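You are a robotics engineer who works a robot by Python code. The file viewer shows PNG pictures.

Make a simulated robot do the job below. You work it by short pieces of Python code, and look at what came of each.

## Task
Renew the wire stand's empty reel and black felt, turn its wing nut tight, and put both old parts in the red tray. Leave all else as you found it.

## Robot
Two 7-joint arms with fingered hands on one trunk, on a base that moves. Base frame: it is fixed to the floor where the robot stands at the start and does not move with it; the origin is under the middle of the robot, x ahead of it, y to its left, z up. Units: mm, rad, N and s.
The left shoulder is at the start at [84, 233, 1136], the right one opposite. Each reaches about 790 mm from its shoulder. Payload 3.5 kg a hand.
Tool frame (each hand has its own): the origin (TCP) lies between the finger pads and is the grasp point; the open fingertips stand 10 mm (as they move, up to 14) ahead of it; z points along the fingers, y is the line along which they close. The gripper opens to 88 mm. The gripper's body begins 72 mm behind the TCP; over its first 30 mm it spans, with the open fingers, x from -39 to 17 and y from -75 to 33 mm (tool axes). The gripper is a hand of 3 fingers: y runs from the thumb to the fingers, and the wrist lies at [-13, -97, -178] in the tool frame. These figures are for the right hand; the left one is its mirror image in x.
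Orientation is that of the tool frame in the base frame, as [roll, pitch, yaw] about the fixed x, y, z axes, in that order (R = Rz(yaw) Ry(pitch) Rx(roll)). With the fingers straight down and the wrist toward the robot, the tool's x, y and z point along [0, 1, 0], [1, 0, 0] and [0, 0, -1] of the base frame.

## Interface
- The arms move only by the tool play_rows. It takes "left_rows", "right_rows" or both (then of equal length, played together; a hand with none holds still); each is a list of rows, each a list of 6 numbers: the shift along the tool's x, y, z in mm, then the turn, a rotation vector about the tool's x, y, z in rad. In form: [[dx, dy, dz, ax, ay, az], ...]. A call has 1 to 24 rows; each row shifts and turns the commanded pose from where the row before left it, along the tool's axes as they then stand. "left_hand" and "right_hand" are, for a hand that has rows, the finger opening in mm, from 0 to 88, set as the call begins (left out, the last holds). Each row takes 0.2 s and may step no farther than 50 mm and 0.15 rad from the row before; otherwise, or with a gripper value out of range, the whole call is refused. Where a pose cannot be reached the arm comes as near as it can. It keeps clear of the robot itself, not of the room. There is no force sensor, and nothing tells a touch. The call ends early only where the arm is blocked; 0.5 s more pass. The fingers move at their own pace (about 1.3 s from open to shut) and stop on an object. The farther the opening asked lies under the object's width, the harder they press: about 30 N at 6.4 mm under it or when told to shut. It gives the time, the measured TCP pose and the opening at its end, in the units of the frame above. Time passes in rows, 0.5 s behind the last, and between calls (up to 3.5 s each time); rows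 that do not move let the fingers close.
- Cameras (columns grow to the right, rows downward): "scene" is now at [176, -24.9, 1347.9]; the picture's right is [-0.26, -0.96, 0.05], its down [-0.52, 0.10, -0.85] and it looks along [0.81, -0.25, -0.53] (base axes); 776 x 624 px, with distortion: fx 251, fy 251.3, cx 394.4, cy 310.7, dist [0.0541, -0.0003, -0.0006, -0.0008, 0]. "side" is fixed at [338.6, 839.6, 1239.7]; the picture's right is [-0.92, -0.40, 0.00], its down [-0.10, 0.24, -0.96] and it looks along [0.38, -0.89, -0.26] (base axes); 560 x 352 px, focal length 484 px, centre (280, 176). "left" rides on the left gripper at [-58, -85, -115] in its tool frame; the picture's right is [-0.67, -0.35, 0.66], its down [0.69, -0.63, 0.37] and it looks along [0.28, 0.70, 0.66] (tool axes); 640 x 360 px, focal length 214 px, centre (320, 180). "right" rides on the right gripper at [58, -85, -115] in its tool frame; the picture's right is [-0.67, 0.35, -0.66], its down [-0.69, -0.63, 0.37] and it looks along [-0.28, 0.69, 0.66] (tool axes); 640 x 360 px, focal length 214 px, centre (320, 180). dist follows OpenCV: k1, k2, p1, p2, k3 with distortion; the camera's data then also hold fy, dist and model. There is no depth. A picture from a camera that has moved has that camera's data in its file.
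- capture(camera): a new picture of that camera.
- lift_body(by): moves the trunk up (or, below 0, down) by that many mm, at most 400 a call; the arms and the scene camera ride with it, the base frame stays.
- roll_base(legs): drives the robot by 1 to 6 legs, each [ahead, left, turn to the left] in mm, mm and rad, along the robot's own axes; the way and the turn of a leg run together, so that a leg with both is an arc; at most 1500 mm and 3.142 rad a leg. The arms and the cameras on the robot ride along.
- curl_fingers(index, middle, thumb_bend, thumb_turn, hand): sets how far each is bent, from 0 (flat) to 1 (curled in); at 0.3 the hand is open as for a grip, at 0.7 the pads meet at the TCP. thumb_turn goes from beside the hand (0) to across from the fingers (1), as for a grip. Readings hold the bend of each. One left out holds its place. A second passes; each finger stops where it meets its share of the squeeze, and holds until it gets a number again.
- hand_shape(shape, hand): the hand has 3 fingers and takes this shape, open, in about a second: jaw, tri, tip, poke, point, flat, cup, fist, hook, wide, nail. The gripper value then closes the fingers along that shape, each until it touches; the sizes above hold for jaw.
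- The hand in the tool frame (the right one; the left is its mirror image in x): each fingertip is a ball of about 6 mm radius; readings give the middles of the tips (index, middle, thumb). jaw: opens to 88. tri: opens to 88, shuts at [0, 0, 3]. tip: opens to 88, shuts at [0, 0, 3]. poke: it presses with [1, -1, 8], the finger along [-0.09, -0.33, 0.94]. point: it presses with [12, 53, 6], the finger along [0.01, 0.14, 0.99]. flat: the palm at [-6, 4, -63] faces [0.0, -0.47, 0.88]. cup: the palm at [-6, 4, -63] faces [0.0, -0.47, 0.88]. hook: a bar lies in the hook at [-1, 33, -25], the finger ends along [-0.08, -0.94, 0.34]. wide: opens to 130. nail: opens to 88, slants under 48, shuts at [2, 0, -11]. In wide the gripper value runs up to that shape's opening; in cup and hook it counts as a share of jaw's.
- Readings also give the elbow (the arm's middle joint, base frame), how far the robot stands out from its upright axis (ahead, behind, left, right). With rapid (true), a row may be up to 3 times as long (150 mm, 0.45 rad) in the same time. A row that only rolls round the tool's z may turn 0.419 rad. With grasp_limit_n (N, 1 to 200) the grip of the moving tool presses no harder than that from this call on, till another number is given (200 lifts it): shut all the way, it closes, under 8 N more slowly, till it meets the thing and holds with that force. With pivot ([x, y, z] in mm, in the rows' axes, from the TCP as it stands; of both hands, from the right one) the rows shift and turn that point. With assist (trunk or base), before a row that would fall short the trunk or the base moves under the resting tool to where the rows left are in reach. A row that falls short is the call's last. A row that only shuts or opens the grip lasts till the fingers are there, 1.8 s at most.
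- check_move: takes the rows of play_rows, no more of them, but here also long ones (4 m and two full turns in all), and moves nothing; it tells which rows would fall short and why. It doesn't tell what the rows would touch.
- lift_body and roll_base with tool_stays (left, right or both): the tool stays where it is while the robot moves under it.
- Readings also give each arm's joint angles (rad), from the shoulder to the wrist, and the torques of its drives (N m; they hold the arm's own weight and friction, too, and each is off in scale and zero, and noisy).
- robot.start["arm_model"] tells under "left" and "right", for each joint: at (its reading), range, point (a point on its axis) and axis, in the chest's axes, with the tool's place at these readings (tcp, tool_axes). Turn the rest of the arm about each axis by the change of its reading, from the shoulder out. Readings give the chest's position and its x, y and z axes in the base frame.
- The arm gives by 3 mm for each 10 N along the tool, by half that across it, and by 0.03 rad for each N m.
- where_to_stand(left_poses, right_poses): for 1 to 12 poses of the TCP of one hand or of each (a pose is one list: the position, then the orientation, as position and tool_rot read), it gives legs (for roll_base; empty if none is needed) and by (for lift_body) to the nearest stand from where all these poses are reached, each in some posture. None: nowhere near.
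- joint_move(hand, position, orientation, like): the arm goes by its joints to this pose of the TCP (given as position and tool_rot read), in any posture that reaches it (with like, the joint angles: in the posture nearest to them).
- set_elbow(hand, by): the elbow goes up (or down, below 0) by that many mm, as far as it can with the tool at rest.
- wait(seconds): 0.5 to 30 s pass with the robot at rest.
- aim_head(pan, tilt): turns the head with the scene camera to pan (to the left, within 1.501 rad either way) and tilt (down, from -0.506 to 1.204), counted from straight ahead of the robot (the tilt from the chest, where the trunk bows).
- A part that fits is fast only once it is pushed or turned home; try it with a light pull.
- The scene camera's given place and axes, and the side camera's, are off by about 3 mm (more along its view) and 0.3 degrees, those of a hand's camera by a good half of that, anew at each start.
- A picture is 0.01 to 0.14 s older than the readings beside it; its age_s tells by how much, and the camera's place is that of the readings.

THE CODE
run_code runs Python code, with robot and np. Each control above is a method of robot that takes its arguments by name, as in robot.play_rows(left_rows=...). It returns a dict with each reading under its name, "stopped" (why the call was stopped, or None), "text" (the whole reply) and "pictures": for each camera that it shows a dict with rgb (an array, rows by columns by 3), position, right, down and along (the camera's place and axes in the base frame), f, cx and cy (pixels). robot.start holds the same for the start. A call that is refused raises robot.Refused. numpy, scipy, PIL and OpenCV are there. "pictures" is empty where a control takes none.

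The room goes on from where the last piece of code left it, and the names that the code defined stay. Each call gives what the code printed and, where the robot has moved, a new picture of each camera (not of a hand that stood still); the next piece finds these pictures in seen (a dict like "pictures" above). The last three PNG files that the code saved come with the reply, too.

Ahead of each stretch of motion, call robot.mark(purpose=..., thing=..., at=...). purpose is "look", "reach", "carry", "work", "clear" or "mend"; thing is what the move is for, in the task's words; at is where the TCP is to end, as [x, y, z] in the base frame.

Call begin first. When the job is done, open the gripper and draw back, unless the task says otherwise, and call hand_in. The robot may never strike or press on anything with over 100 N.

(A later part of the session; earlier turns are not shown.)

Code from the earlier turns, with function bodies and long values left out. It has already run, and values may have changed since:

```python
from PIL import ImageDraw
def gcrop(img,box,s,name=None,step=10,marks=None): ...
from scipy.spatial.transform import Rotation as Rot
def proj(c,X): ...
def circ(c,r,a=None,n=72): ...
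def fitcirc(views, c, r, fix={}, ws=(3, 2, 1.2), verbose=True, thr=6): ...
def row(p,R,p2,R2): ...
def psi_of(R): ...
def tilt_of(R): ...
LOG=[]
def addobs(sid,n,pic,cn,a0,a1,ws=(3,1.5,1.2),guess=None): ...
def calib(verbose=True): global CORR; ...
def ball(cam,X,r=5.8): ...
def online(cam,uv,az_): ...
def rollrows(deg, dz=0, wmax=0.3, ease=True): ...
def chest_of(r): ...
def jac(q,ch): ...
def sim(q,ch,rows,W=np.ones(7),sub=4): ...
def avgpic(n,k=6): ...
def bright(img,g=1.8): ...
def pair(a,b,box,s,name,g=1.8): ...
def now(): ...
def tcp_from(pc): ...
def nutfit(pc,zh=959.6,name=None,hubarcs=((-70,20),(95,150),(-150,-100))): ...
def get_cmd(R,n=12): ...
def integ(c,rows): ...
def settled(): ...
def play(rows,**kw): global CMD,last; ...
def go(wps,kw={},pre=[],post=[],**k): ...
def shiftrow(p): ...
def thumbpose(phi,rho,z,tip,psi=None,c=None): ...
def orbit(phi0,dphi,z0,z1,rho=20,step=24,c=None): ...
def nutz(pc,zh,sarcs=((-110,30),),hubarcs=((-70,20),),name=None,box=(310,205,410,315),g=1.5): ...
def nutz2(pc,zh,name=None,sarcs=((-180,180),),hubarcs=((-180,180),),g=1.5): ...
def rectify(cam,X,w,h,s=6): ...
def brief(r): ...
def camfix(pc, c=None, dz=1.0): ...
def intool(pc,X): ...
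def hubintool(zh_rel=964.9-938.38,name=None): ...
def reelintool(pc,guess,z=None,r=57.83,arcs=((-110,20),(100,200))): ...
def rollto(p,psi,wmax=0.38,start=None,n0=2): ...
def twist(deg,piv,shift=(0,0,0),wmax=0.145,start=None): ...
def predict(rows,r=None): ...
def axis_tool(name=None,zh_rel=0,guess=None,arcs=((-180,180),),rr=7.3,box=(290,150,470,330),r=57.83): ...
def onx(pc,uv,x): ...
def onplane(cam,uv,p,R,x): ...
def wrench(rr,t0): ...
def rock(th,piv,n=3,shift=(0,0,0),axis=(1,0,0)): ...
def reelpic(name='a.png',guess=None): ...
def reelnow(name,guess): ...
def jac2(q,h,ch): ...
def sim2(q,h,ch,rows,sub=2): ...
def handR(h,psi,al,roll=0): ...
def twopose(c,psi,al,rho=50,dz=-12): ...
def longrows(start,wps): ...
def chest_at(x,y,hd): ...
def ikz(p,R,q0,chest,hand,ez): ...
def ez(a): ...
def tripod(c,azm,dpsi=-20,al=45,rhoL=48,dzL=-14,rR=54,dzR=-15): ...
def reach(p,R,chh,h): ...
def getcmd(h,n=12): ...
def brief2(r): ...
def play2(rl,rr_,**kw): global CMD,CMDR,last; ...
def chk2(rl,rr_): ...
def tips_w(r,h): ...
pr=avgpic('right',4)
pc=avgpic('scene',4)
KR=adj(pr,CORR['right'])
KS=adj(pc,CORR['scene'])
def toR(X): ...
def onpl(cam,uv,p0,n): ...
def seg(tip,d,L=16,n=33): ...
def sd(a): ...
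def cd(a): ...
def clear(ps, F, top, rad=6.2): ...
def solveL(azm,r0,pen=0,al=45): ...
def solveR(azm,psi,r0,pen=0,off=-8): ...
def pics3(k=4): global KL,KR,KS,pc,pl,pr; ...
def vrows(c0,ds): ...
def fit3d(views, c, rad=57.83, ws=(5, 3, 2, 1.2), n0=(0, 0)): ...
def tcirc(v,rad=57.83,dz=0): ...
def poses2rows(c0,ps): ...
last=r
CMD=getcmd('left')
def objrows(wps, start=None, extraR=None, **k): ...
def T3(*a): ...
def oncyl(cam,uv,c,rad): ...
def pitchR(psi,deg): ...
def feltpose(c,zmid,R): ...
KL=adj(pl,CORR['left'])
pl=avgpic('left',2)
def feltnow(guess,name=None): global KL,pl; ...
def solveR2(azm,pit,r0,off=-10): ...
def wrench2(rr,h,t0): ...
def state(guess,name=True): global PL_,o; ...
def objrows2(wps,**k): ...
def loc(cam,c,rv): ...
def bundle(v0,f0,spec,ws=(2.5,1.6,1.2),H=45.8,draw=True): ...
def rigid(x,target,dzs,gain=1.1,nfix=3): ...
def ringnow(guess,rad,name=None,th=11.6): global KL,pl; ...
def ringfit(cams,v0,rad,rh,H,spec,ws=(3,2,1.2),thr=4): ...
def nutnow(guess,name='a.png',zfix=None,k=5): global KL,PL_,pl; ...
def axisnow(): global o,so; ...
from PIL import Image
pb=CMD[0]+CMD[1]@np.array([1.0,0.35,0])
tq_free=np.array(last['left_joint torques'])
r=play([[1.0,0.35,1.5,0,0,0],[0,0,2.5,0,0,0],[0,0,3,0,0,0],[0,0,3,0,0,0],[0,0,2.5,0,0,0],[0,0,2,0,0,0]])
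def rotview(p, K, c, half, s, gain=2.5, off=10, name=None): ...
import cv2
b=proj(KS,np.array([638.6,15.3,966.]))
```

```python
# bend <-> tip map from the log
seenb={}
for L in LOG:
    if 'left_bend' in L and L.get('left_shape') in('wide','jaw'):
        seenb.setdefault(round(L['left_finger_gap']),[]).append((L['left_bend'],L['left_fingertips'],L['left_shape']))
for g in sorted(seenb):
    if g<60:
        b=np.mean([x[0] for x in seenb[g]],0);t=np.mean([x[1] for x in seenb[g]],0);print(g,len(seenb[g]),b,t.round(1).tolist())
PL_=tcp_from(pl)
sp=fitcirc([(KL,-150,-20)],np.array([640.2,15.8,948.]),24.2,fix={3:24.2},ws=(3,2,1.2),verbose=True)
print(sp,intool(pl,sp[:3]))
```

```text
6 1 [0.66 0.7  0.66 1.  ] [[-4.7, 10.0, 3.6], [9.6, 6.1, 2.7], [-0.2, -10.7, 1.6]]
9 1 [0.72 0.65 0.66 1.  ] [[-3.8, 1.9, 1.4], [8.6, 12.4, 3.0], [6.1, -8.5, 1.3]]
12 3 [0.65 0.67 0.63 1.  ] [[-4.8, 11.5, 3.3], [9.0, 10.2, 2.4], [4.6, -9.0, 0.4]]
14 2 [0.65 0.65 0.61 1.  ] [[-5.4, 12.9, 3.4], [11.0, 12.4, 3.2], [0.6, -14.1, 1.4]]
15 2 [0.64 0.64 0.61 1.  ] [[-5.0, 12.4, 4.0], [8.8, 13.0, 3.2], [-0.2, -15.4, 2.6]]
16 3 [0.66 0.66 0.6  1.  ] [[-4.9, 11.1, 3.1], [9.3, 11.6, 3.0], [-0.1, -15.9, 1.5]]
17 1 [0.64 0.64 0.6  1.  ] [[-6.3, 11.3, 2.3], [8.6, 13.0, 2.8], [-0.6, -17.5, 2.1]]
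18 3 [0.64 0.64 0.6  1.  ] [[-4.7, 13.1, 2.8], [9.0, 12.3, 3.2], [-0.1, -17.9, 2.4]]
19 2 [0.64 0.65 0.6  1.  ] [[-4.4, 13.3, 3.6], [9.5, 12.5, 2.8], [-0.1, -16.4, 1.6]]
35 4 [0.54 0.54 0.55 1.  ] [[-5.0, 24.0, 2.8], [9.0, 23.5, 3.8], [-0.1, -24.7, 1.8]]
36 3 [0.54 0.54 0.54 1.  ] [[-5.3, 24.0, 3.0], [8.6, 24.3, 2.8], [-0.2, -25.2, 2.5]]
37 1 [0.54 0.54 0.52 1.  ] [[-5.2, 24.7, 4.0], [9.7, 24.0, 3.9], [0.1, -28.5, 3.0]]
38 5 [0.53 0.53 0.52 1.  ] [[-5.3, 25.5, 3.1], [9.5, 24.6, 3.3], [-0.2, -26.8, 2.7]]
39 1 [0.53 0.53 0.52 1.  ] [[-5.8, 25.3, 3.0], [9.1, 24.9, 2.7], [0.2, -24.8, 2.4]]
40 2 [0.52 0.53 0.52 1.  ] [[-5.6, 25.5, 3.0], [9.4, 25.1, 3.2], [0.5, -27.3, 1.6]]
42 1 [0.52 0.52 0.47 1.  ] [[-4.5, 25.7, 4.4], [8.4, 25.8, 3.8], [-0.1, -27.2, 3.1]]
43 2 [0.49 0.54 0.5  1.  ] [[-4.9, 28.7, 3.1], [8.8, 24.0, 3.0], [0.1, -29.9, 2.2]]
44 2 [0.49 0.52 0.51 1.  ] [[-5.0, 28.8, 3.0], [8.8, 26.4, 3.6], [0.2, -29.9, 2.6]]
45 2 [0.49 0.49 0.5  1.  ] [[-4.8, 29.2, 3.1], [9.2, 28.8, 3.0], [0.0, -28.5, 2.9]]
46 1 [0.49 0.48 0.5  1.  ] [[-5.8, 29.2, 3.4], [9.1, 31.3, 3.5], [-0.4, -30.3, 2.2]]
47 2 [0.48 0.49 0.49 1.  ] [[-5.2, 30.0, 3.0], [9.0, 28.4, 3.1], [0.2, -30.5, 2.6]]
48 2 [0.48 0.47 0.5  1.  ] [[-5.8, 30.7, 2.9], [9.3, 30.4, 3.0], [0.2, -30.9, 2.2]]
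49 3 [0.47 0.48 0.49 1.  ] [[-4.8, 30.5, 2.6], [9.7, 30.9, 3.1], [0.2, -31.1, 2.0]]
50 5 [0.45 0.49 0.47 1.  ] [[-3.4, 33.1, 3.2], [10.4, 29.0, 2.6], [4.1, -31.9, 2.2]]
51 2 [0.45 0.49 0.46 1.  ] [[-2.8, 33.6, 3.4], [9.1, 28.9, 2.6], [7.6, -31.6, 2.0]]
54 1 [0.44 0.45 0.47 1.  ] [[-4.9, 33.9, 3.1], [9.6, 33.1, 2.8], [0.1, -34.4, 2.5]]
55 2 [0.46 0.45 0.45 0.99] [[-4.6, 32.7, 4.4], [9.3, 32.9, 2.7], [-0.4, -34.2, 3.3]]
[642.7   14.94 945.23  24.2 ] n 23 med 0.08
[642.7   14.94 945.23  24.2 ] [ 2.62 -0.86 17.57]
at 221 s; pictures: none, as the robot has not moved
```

```python
o=fitcirc([(KL,-130,-35),(KL,100,200)],np.array([640,15.7,936.]),57.83,fix={3:57.83},ws=(4,3,2,1.2),verbose=True);print(intool(pl,o[:3]))
for dz in (11.4,12):
    sp=fitcirc([(KL,-150,-20),(KL,120,200)],np.array([o[0],o[1],o[2]+dz]),24.2,fix={2:o[2]+dz},ws=(3,2,1.2),verbose=True);print(intool(pl,sp[:3]))
spR=fitcirc([(KR,90,270)],np.array([638.6,15.3,949.7]),24.2,fix={2:949.7,3:24.2},ws=(3,2,1.2),verbose=True)
oR=fitcirc([(KR,-110,-40),(KR,60,270)],np.array([638.6,15.3,938.3]),57.83,fix={3:57.83},ws=(3,2,1.2),verbose=True)
def overlay(p,K,c,half,s,curves,name,gain=3.0,off=8):
    im,T=rotview(p,K,c,half,s,gain,off)
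    I=Image.fromarray(im);d=ImageDraw.Draw(I)
    for cv,col in curves:
        q=T(proj(K,cv));d.line([tuple(x) for x in q],fill=col)
    I.save(name);return T
ax=o[:3].copy()
cur=[(circ(ax+[0,0,11.4],24.2),'red'),(circ(ax+[0,0,11.4],7.5),'red'),(circ(ax+[0,0,11.4],8.5),'lime'),(circ(ax+[0,0,25.7],3),'red'),(circ(ax,57.83),'red')]
T=overlay(pl,KL,ax+[0,0,25],45,11,cur,'a.png',gain=4,off=15)
ax=oR[:3].copy()
cur=[(circ(ax+[0,0,11.4],24.2),'red'),(circ(ax+[0,0,11.4],7.5),'red'),(circ(ax+[0,0,11.4],4),'red'),(circ(ax+[0,0,25.7],3),'red'),(circ(ax+[0,0,23.7],4),'red'),(circ(ax,57.83),'red')]
T=overlay(pr,KR,ax+[0,0,25],32,15,cur,'b.png')
```

```text
[640.3   15.76 935.88  57.83] n 44 med 0.14
[ 0.91 -2.65 26.94]
[641.55  15.95 947.28  24.2 ] n 42 med 0.08
[ 2.07 -2.29 15.53]
[641.14  16.14 947.88  24.09] n 42 med 0.08
[ 1.79 -2.66 14.94]
[638.94  15.39 949.7   24.2 ] n 45 med 0.09
[638.53  14.78 937.44  57.83] n 67 med 0.13
at 221 s; pictures: a.png, b.png
```

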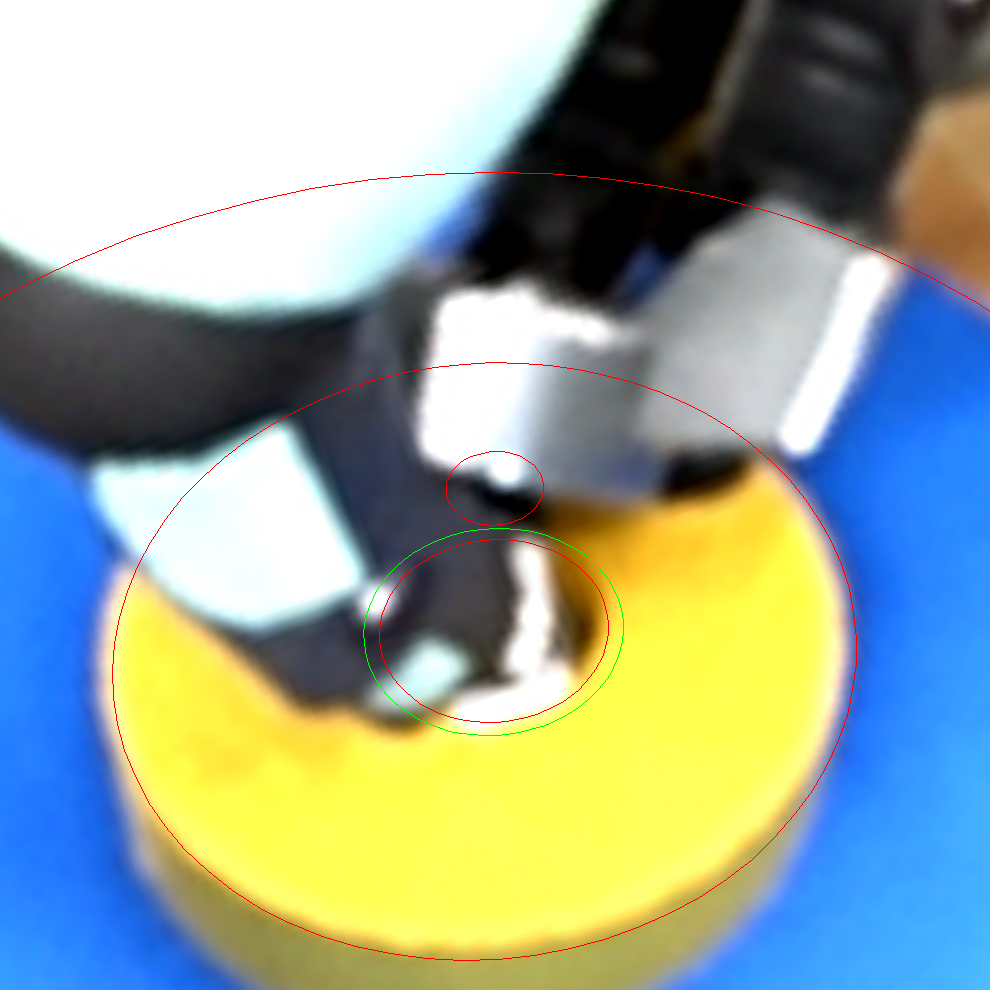

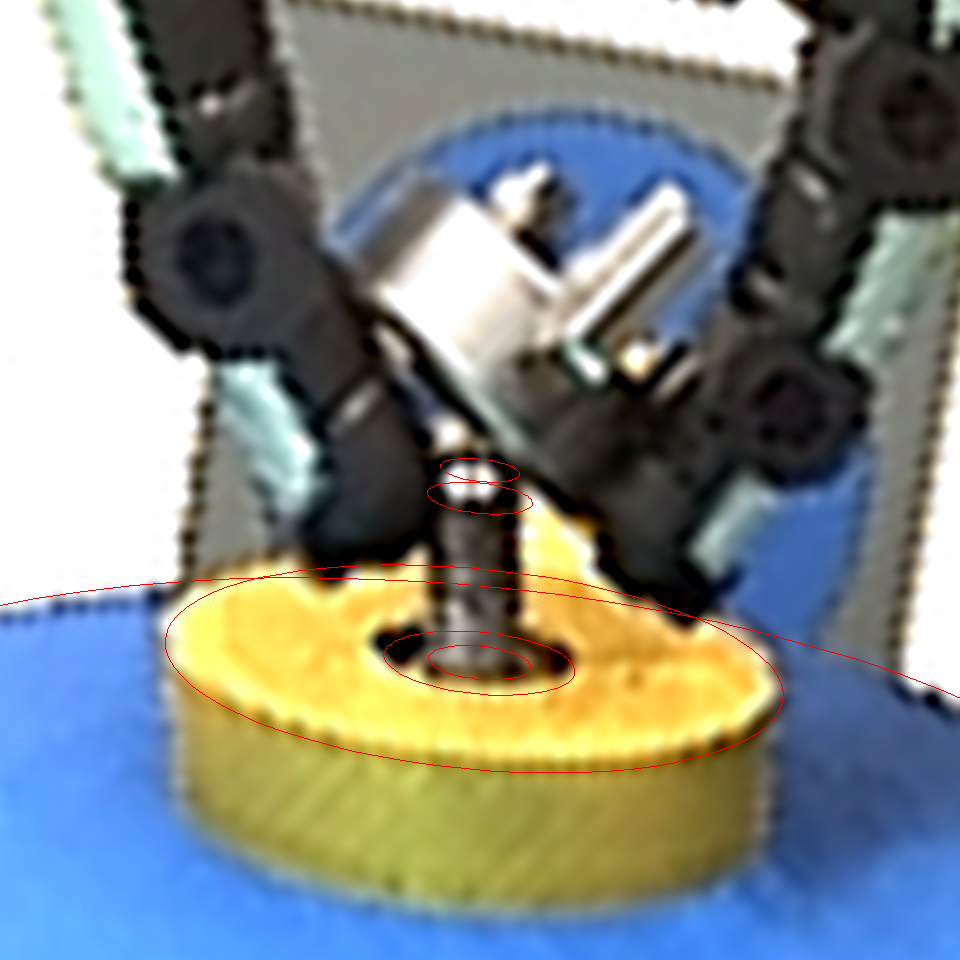

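```python
Rt=CMD[1]; ex,ey=Rt[:,0],Rt[:,1]; up=np.array([0,0,1.])
SL=o[:3]+[0,0,26.2]+0.5*ex-0.2*ey; SR=oR[:3]+[0,0,26.2]-0.3*ey   # stud top in each camera's own frame
def nutmodel(S,dx,dy,dz,tilt,yaw=0,roll=0):
    c=S+dx*ex+dy*ey+dz*up
    B=np.c_[ex,-ey,up]  # right handed: x=ex, y=-ey, z=up
    R=B@Rot.from_euler('zyx',[yaw,roll,tilt],degrees=True).as_matrix()
    P=lambda q:c+np.array(q,float)@R.T
    cs=[(P(circ([0,0,0],11.9)),'red'),(P(circ([0,0,9.6],11.9)),'lime'),(P(circ([0,0,0],4.3)),'red')]
    for s in(1,-1):
        for y in(-1.8,1.8):
            cs.append((P([[s*11.9,y,3],[s*22,y,8],[s*22,y,19.1],[s*13,y,19.1],[s*7,y,9.6]]),'cyan'))
    return cs
def balls(S,tips,st):
    out=[]
    for t in tips:
        c=S+Rt@(np.array(t)-st);a=np.linspace(0,6.3,30)
        out.append((c+6*np.outer(np.cos(a),ey)+6*np.outer(np.sin(a),up),'yellow'))
    return out
st=np.array([1.4,-2.85,0.7])
pars=(-0.5,-0.8,4.6,45)
overlay(pl,KL,SL,35,14,nutmodel(SL,*pars),'a.png',gain=3,off=15)
overlay(pr,KR,SR,32,15,nutmodel(SR,*pars)+balls(SR,last['left_fingertips'],st),'b.png');
```

```text
at 221 s; pictures: a.png, b.png
```

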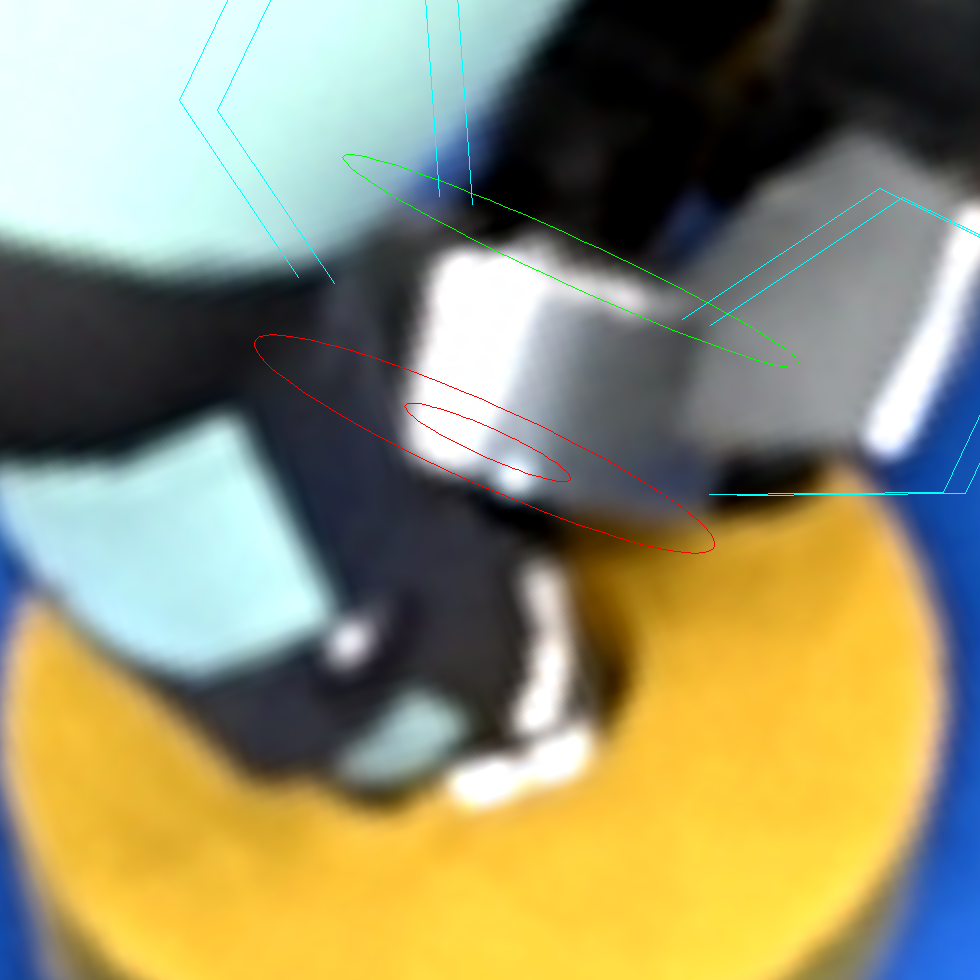

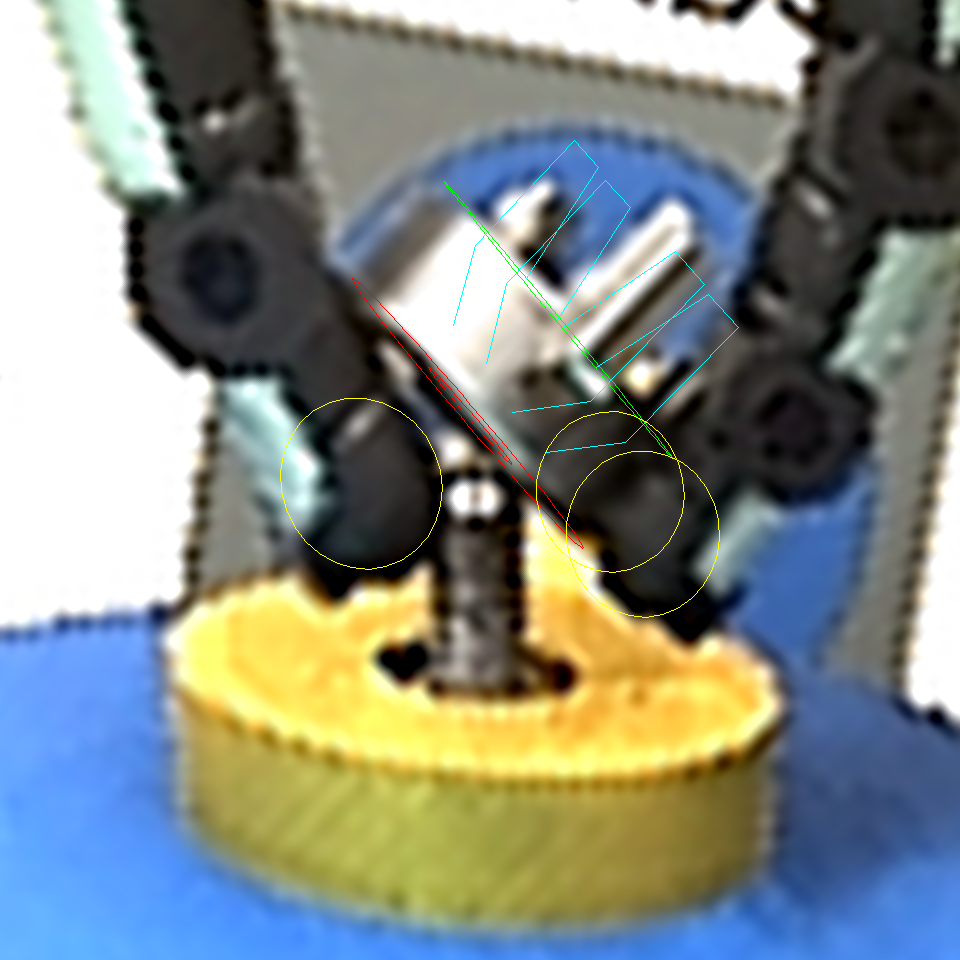

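```python
robot.mark(purpose='mend',thing='wing nut tilted on the stud',at=[float(x) for x in CMD[0]])
r=robot.curl_fingers(index=0.638,middle=0.638,hand='left');last=r;LOG.append({k:v for k,v in r.items() if k!='pictures'})
print(r['stopped'],r['left_bend'],r['left_fingertips'],r['left_finger_gap'],r['left_position'])
def look(extra=[],extraL=[]):
    pics3(6)
    overlay(pl,KL,SL,35,14,extraL,'a.png',gain=3,off=15)
    overlay(pr,KR,SR,32,15,extra,'b.png')
look()
```

```text
None [0.64, 0.64, 0.61, 1.0] [[-4.5, 13.2, 2.6], [8.5, 13.9, 2.1], [-1.5, -13.2, 0.2]] 11.4 [640.4, 13.4, 962.9]
at 222 s; pictures: scene, left, side, a.png, b.png
```

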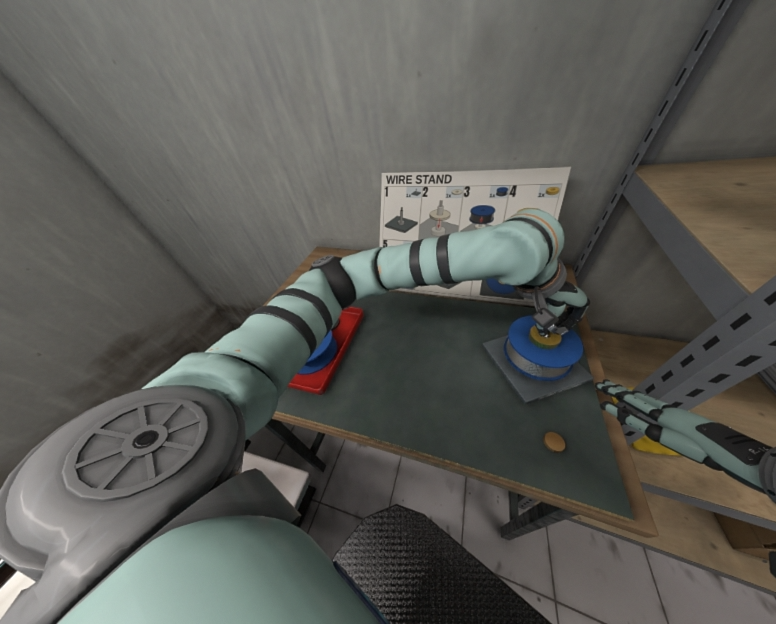

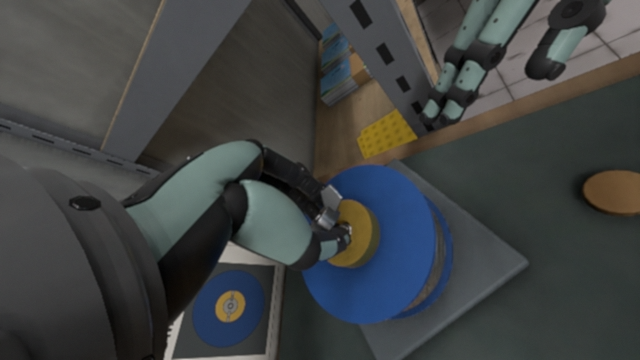

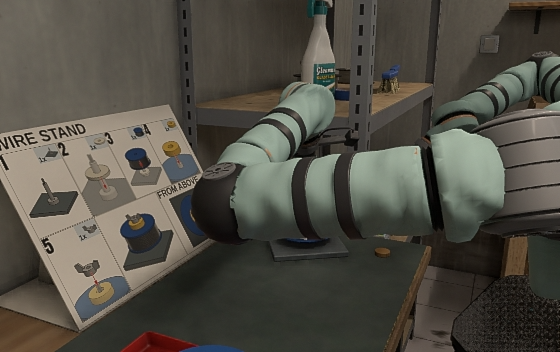

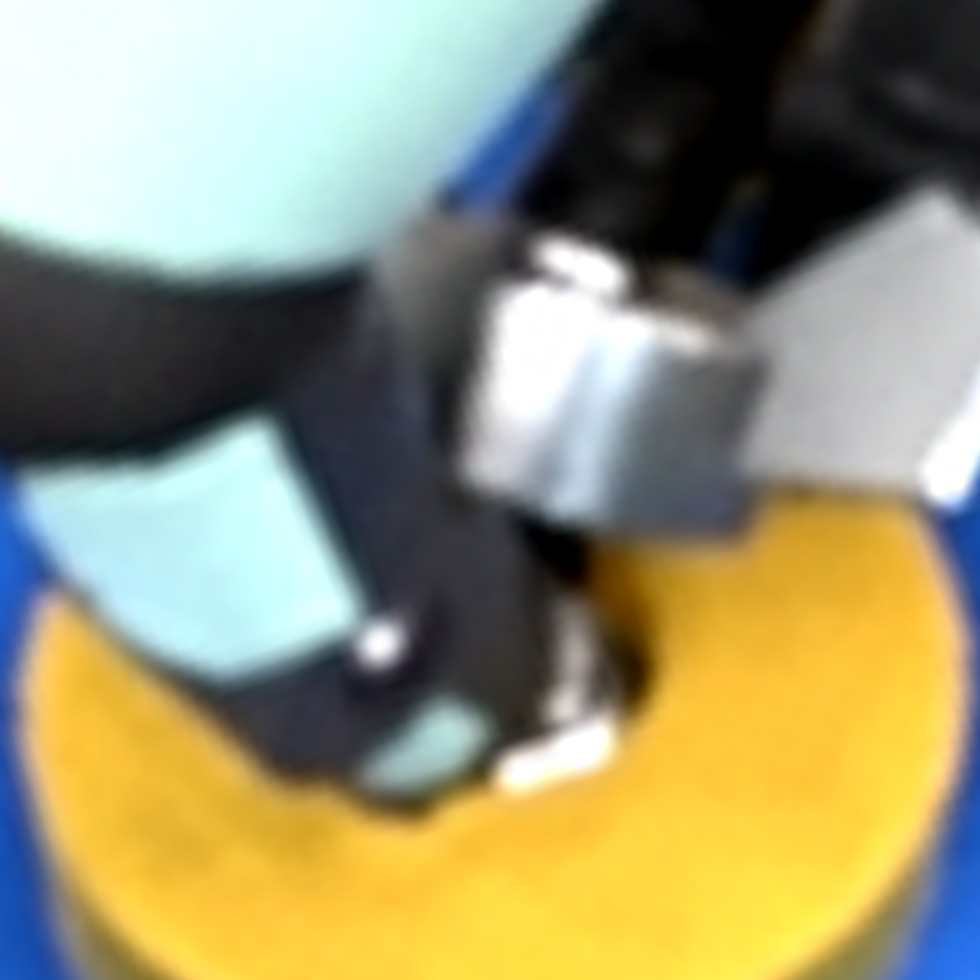

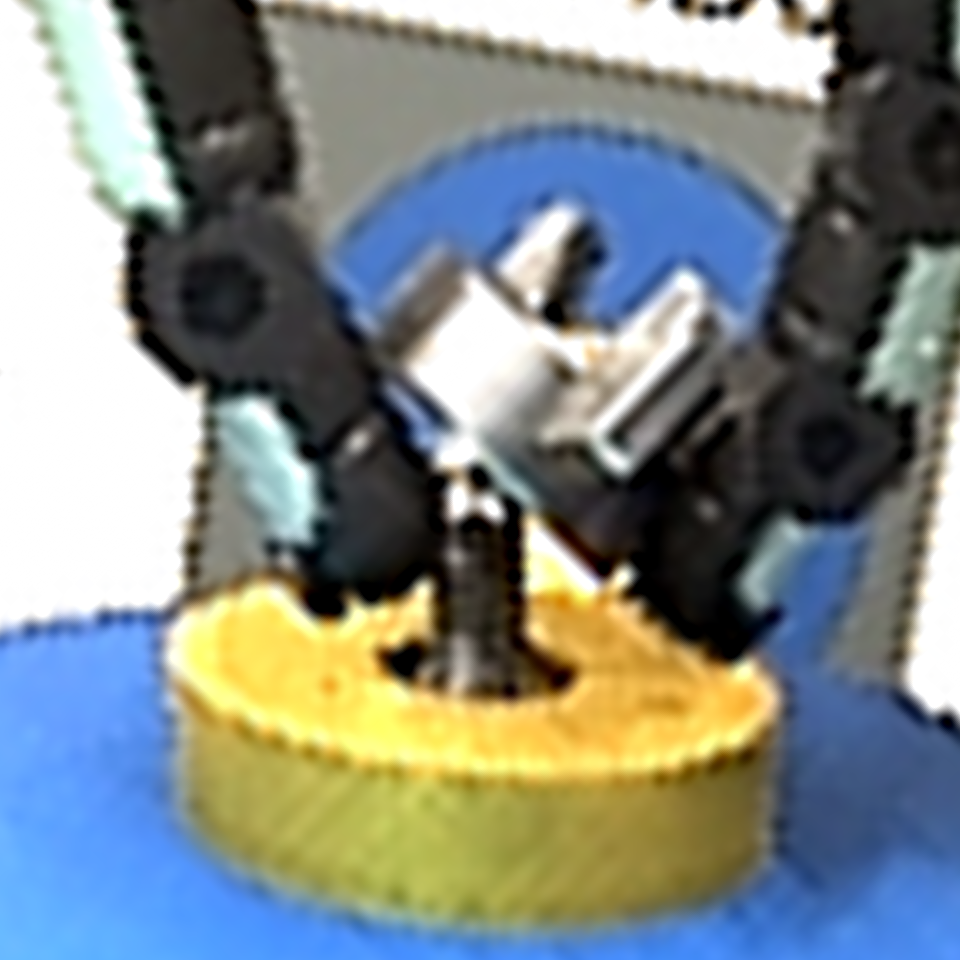

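```python
def studs():
    global SL,SR,o,oR,st
    o=fitcirc([(KL,-130,-35),(KL,100,200)],np.array([640,15.7,936.5]),57.83,fix={3:57.83},ws=(4,3,2,1.2),verbose=False)
    oR=fitcirc([(KR,-110,-40),(KR,60,270)],np.array([638.6,15.3,938.3]),57.83,fix={3:57.83},ws=(3,2,1.2),verbose=False)
    SL=o[:3]+[0,0,26.2]+0.5*ex-0.2*ey; SR=oR[:3]+[0,0,26.2]-0.3*ey
    st=intool(pl,SL);print('stud top in tool',st,'world L',SL,'R',SR)
studs()
def nutmodel(S,dx,dy,dz,tilt,yaw=0,roll=0):
    c=S+dx*ex+dy*ey+dz*up
    B=np.c_[ex,-ey,up]
    R=B@Rot.from_euler('zyx',[yaw,roll,tilt],degrees=True).as_matrix()
    P=lambda q:c+np.array(q,float)@R.T
    cs=[(P(circ([0,0,0],11.9)),'red'),(P(circ([0,0,9.6],11.9)),'lime'),(P(circ([0,0,0],4.3)),'red'),(P(circ([0,0,9.6],4.3)),'lime')]
    for s in(1,-1):
        for y in(-1.8,1.8):
            cs.append((P([[s*11.9,y,3],[s*20,y,8],[s*20,y,19.1],[s*15,y,19.1],[s*7,y,9.6]]),'cyan'))
    return cs
def show(pars):
    overlay(pl,KL,SL,40,12,nutmodel(SL,*pars)+[(circ(SL,3),'yellow')],'a.png',gain=3,off=15)
    overlay(pr,KR,SR,32,15,nutmodel(SR,*pars)+[(circ(SR,3),'yellow')],'b.png')
show((-1.0,0.5,2.3,38,5,-5))
```

```text
stud top in tool [ 1.32 -2.43 -0.36] world L [639.22  15.49 964.25] R [637.53  14.69 963.87]
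at 222 s; pictures: a.png, b.png
```

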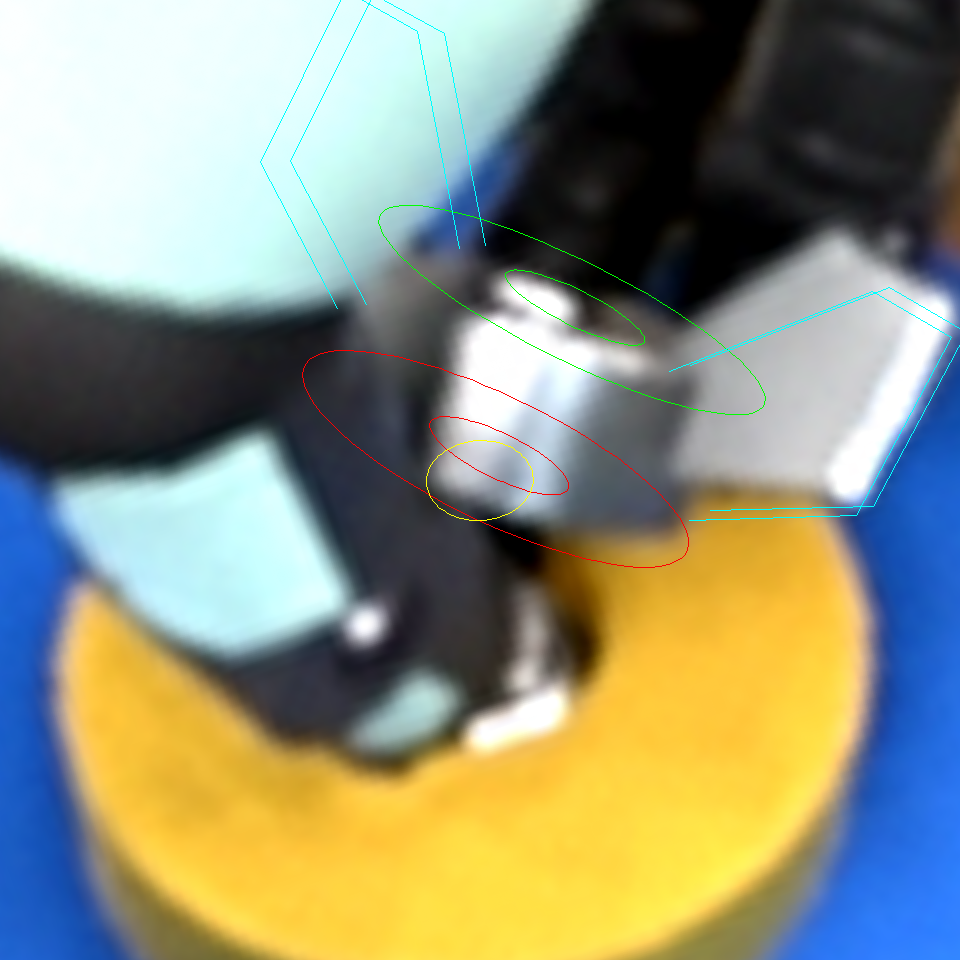

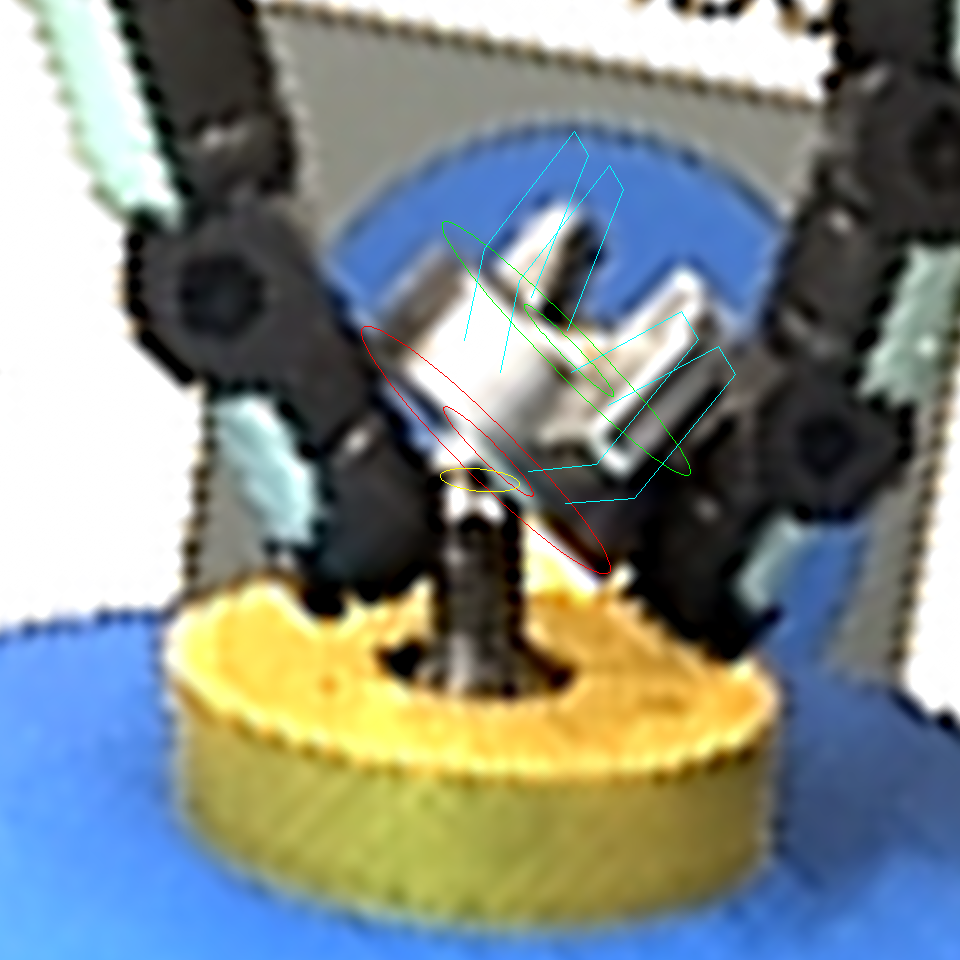

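```python
r=robot.curl_fingers(thumb_bend=0.585,hand='left');last=r;LOG.append({k:v for k,v in r.items() if k!='pictures'})
print(r['stopped'],r['left_bend'],r['left_fingertips'],r['left_finger_gap'],r['left_position'])
pics3(6);studs()
overlay(pl,KL,SL,40,12,[(circ(SL,3),'yellow')],'a.png',gain=3,off=15)
overlay(pr,KR,SR,32,15,[(circ(SR,3),'yellow')],'b.png');
```

```text
None [0.63, 0.63, 0.59, 1.0] [[-5.7, 13.9, 2.6], [8.5, 13.9, 2.1], [-0.9, -13.8, 0.4]] 13.5 [640.5, 13.3, 962.8]
stud top in tool [ 1.3  -2.49 -0.42] world L [639.17  15.43 964.21] R [637.35  14.73 963.9 ]
at 223 s; pictures: scene, side, a.png, b.png
```

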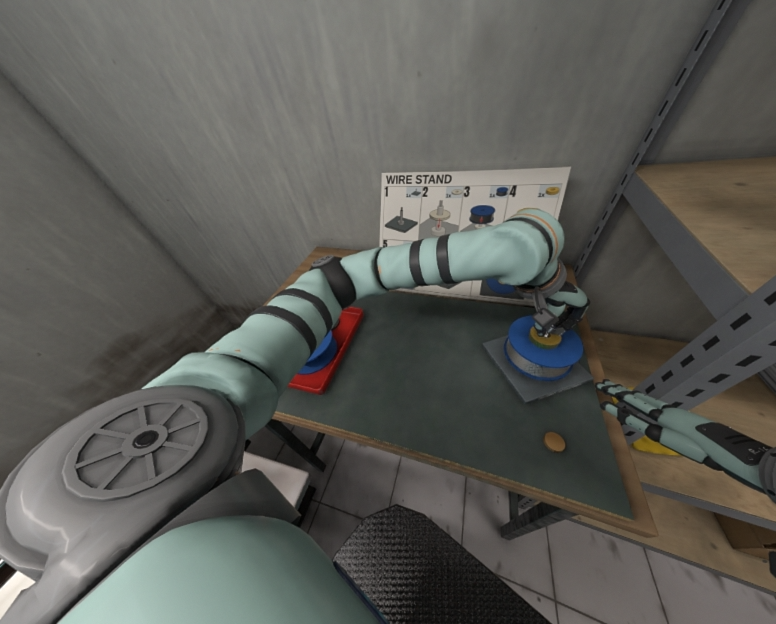

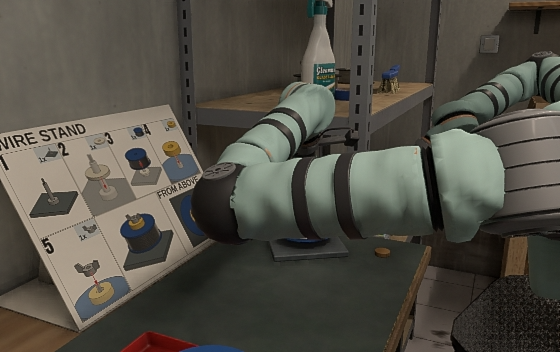

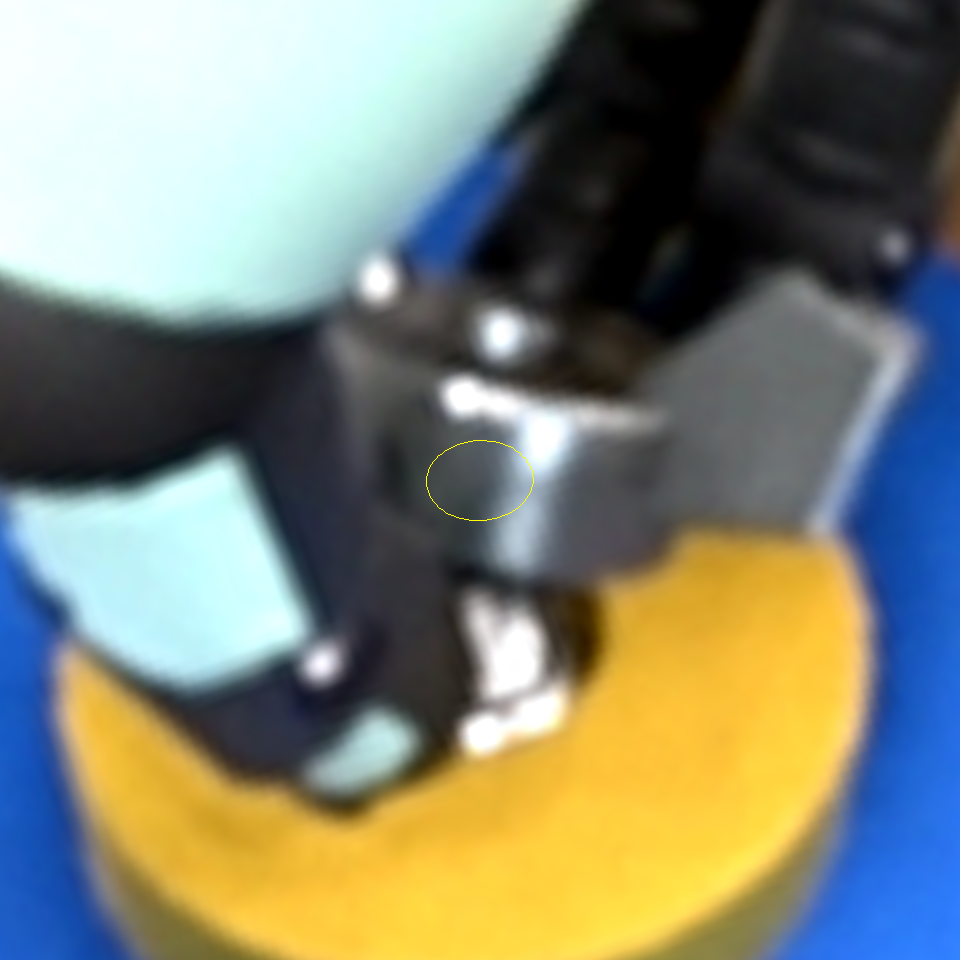

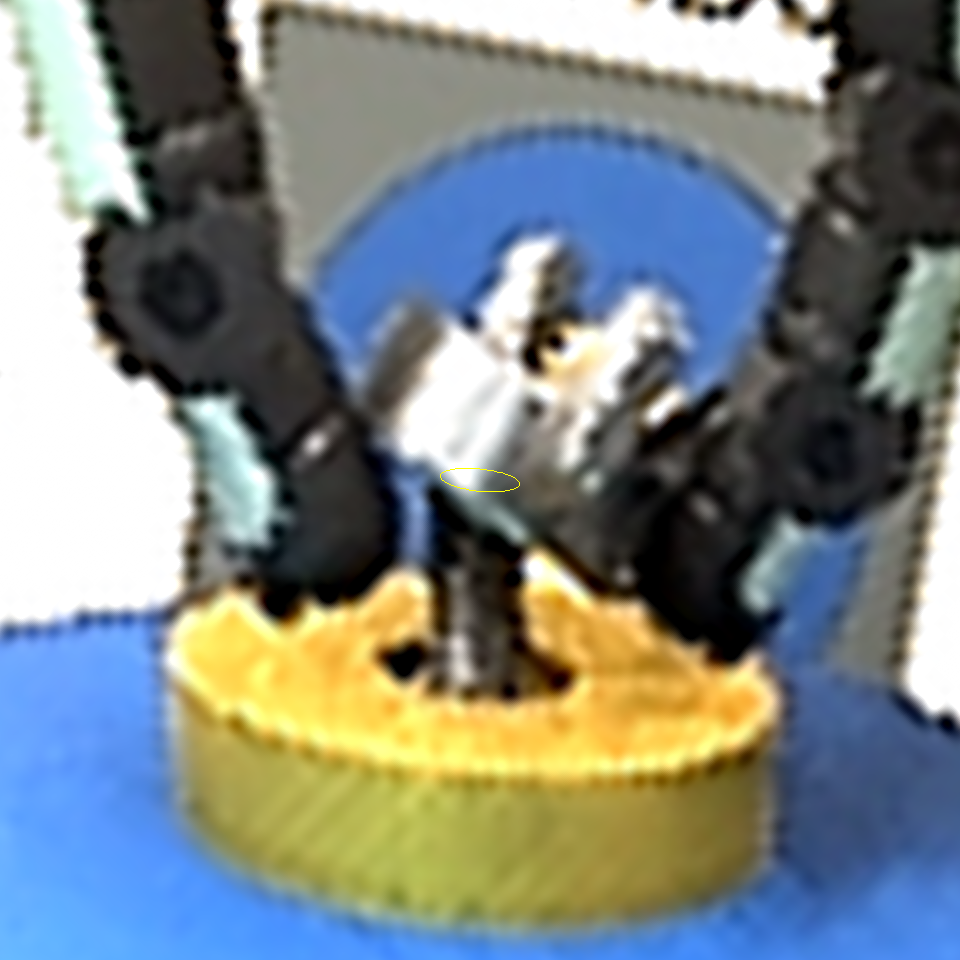

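```python
r=robot.curl_fingers(thumb_bend=0.54,hand='left');last=r;LOG.append({k:v for k,v in r.items() if k!='pictures'})
print(r['stopped'],r['left_bend'],r['left_fingertips'],r['left_finger_gap'],r['left_position'])
pics3(6);studs()
overlay(pl,KL,SL,40,12,[(circ(SL,3),'yellow')],'a.png',gain=3,off=15)
overlay(pr,KR,SR,32,15,[(circ(SR,3),'yellow')],'b.png');
```

```text
None [0.63, 0.63, 0.57, 1.0] [[-4.1, 13.0, 2.9], [8.6, 13.3, 2.9], [1.1, -23.3, 1.8]] 22.5 [640.5, 13.3, 963.0]
stud top in tool [ 1.29 -2.43 -0.36] world L [639.2   15.46 964.35] R [637.54  14.85 963.82]
at 224 s; pictures: scene, left, side, a.png, b.png
```

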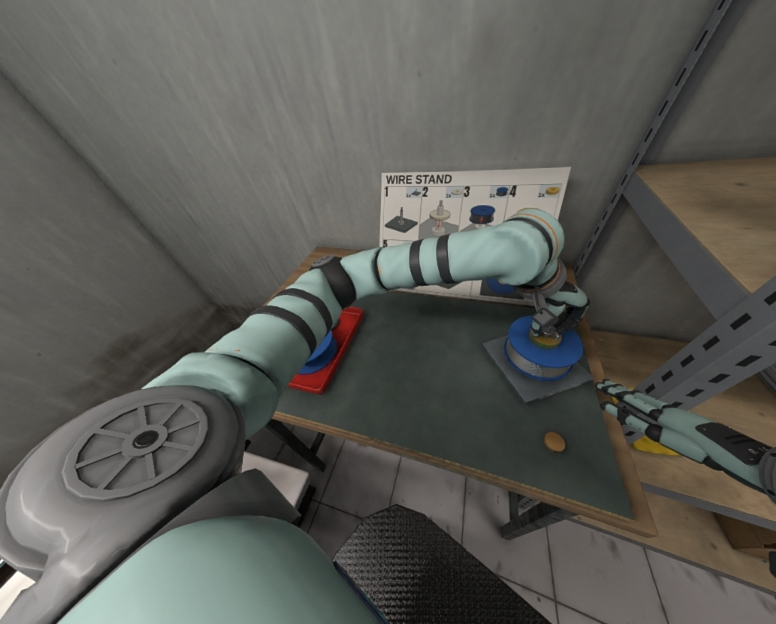

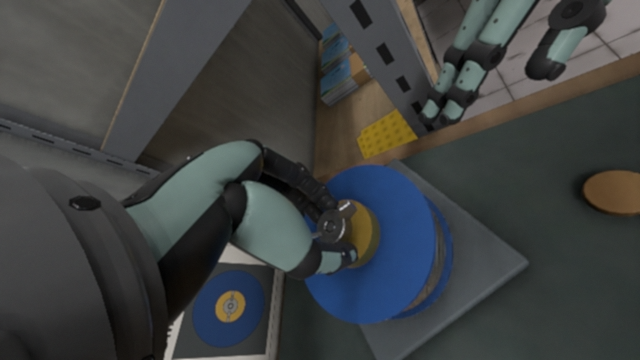

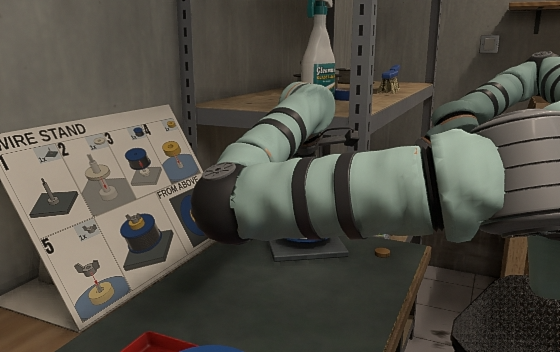

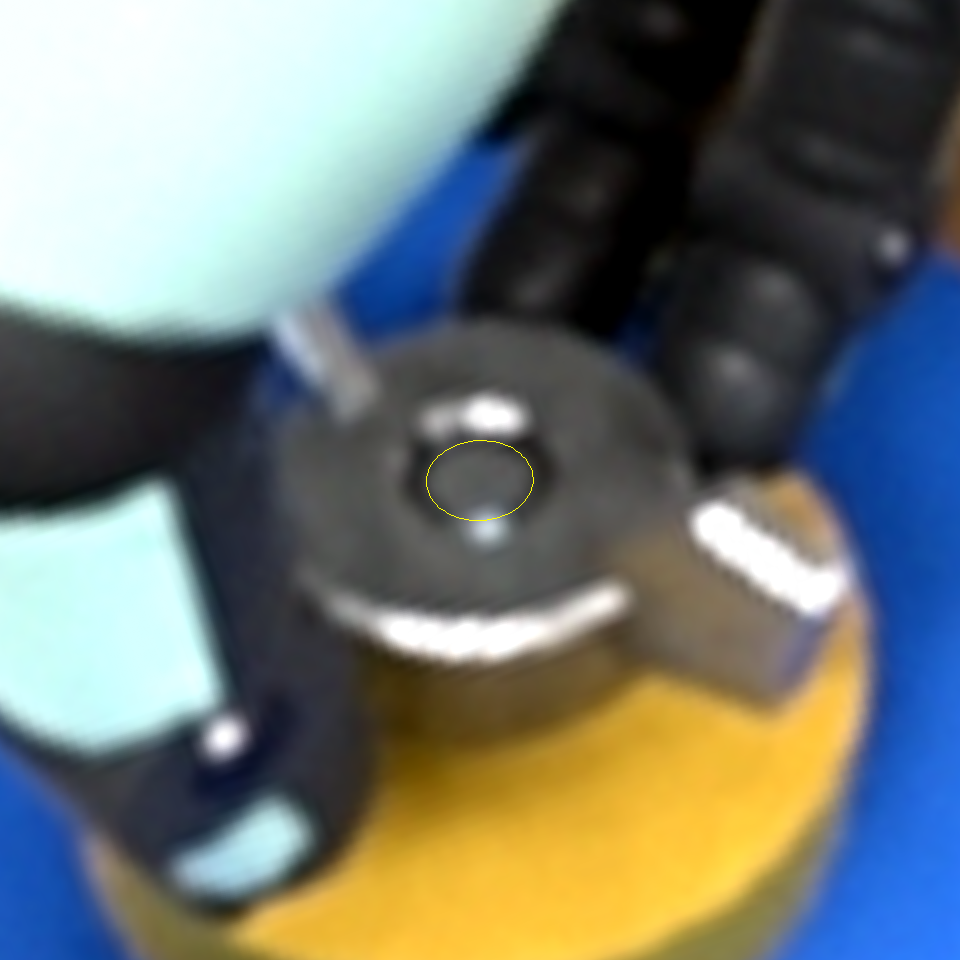

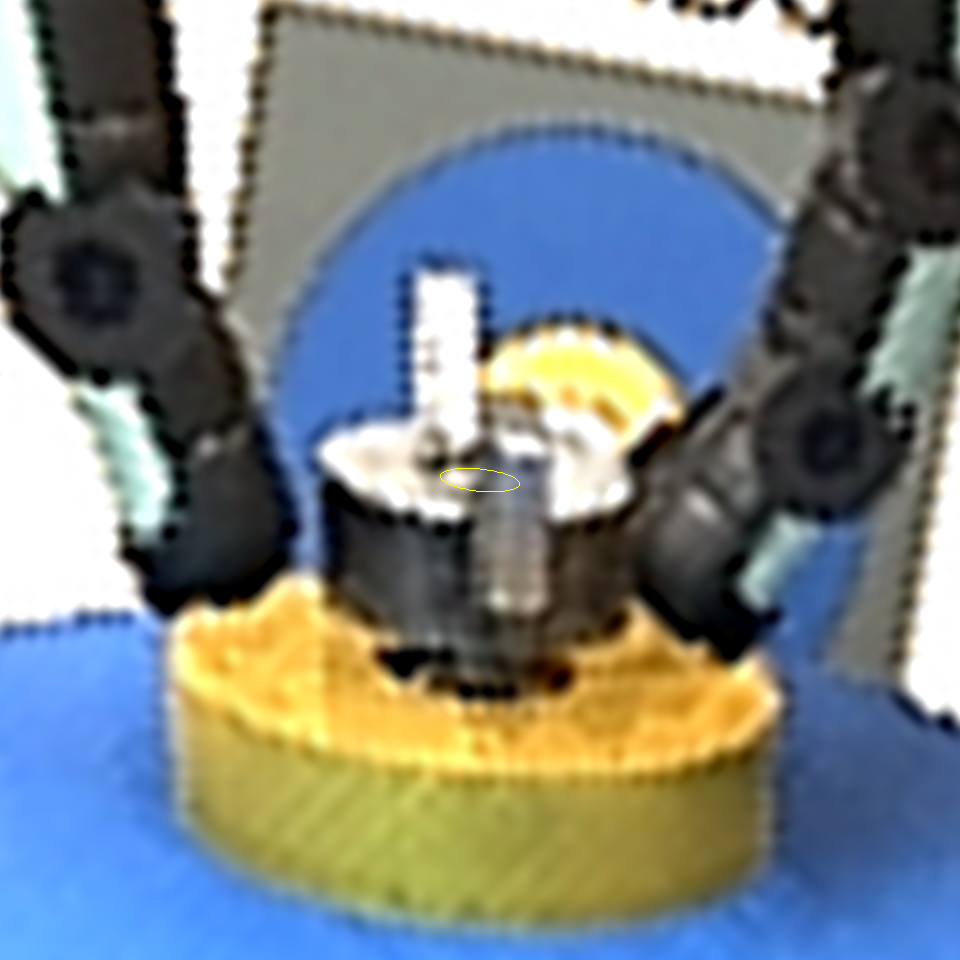

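```python
AX=CMD[0]+CMD[1]@st;print('stud top in cmd',AX)
hb=fitcirc([(KL,-70,70),(KL,130,215)],SL+[0,0,0.9],11.9,fix={0:SL[0],1:SL[1]},ws=(2.5,1.5,1.2),thr=3);print('hub top above stud top',hb[2]-SL[2])
cur=nutmodel(SL,0,0,hb[2]-SL[2]-9.6,0,-3,0)
overlay(pl,KL,SL,40,12,cur,'a.png',gain=3,off=15)
overlay(pr,KR,SR,32,15,nutmodel(SR,0,0,hb[2]-SL[2]-9.6,0,-3,0),'b.png');
PSI=-62;TIP=[0,-31.6,2.5];OC=AX[:2].copy()
ztop=AX[2]+0.9
p0=thumbpose(110,20,ztop+3.5,TIP,c=OC);print(p0[0],CMD[0])
def orb(start,phi0,dphi,z0,z1,rho=20,step=25,ramp=(True,True)):
    n=int(np.ceil(abs(dphi)/step))+1; v=np.ones(n)
    if ramp[0]:v[0]=.5
    if ramp[1]:v[-1]=.5
    s=np.cumsum(v)/v.sum();rows=[];cur=start
    for t in s:
        nx=thumbpose(phi0+dphi*t,rho,z0+(z1-z0)*t,TIP,c=OC); rows.append([float(x) for x in row(cur[0],cur[1],nx[0],nx[1])]); cur=nx
    return rows
pre=poses2rows(CMD,[(CMD[0]+(p0[0]-CMD[0])*np.array([a,a,b]),p0[1]) for a,b in((0.1,0.3),(0.5,0.7),(1,1))])
rows=pre+orb(p0,110,-500,ztop+3.5,ztop+2.2)
print(len(rows),robot.check_move(left_rows=rows[:24])['text'][:200]);predict(rows);
```

```text
stud top in cmd [639.72  15.7  963.36]
[639.2   15.46 964.62  12.44] n 56 med 0.14
hub top above stud top 0.2649067448559208
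[647.71   6.59 970.26] [639.72  12.95 963.  ]
24 every row is in reach
left fingertips at the last pose, as now bent (base frame): [[674.0, -36.0, 966.0], [687.0, -30.0, 966.0], [662.0, 0.0, 966.0]]
elbow z [1068. 1070. 1071. 1071. 1071. 1071. 1071. 1072. 1073. 1073. 1073. 1073. 1073. 1073. 1072. 1072. 1071. 1071. 1070. 1070. 1071. 1071. 1072. 1072.] end [ 592.  342. 1072.] 
 q end [ 1.41  0.6  -0.88  1.6   1.53 -1.52  0.88] min margin [1.54 0.98 1.66 0.69 1.31 1.29 1.97]
at 224 s; pictures: scene, side, a.png, b.png
```

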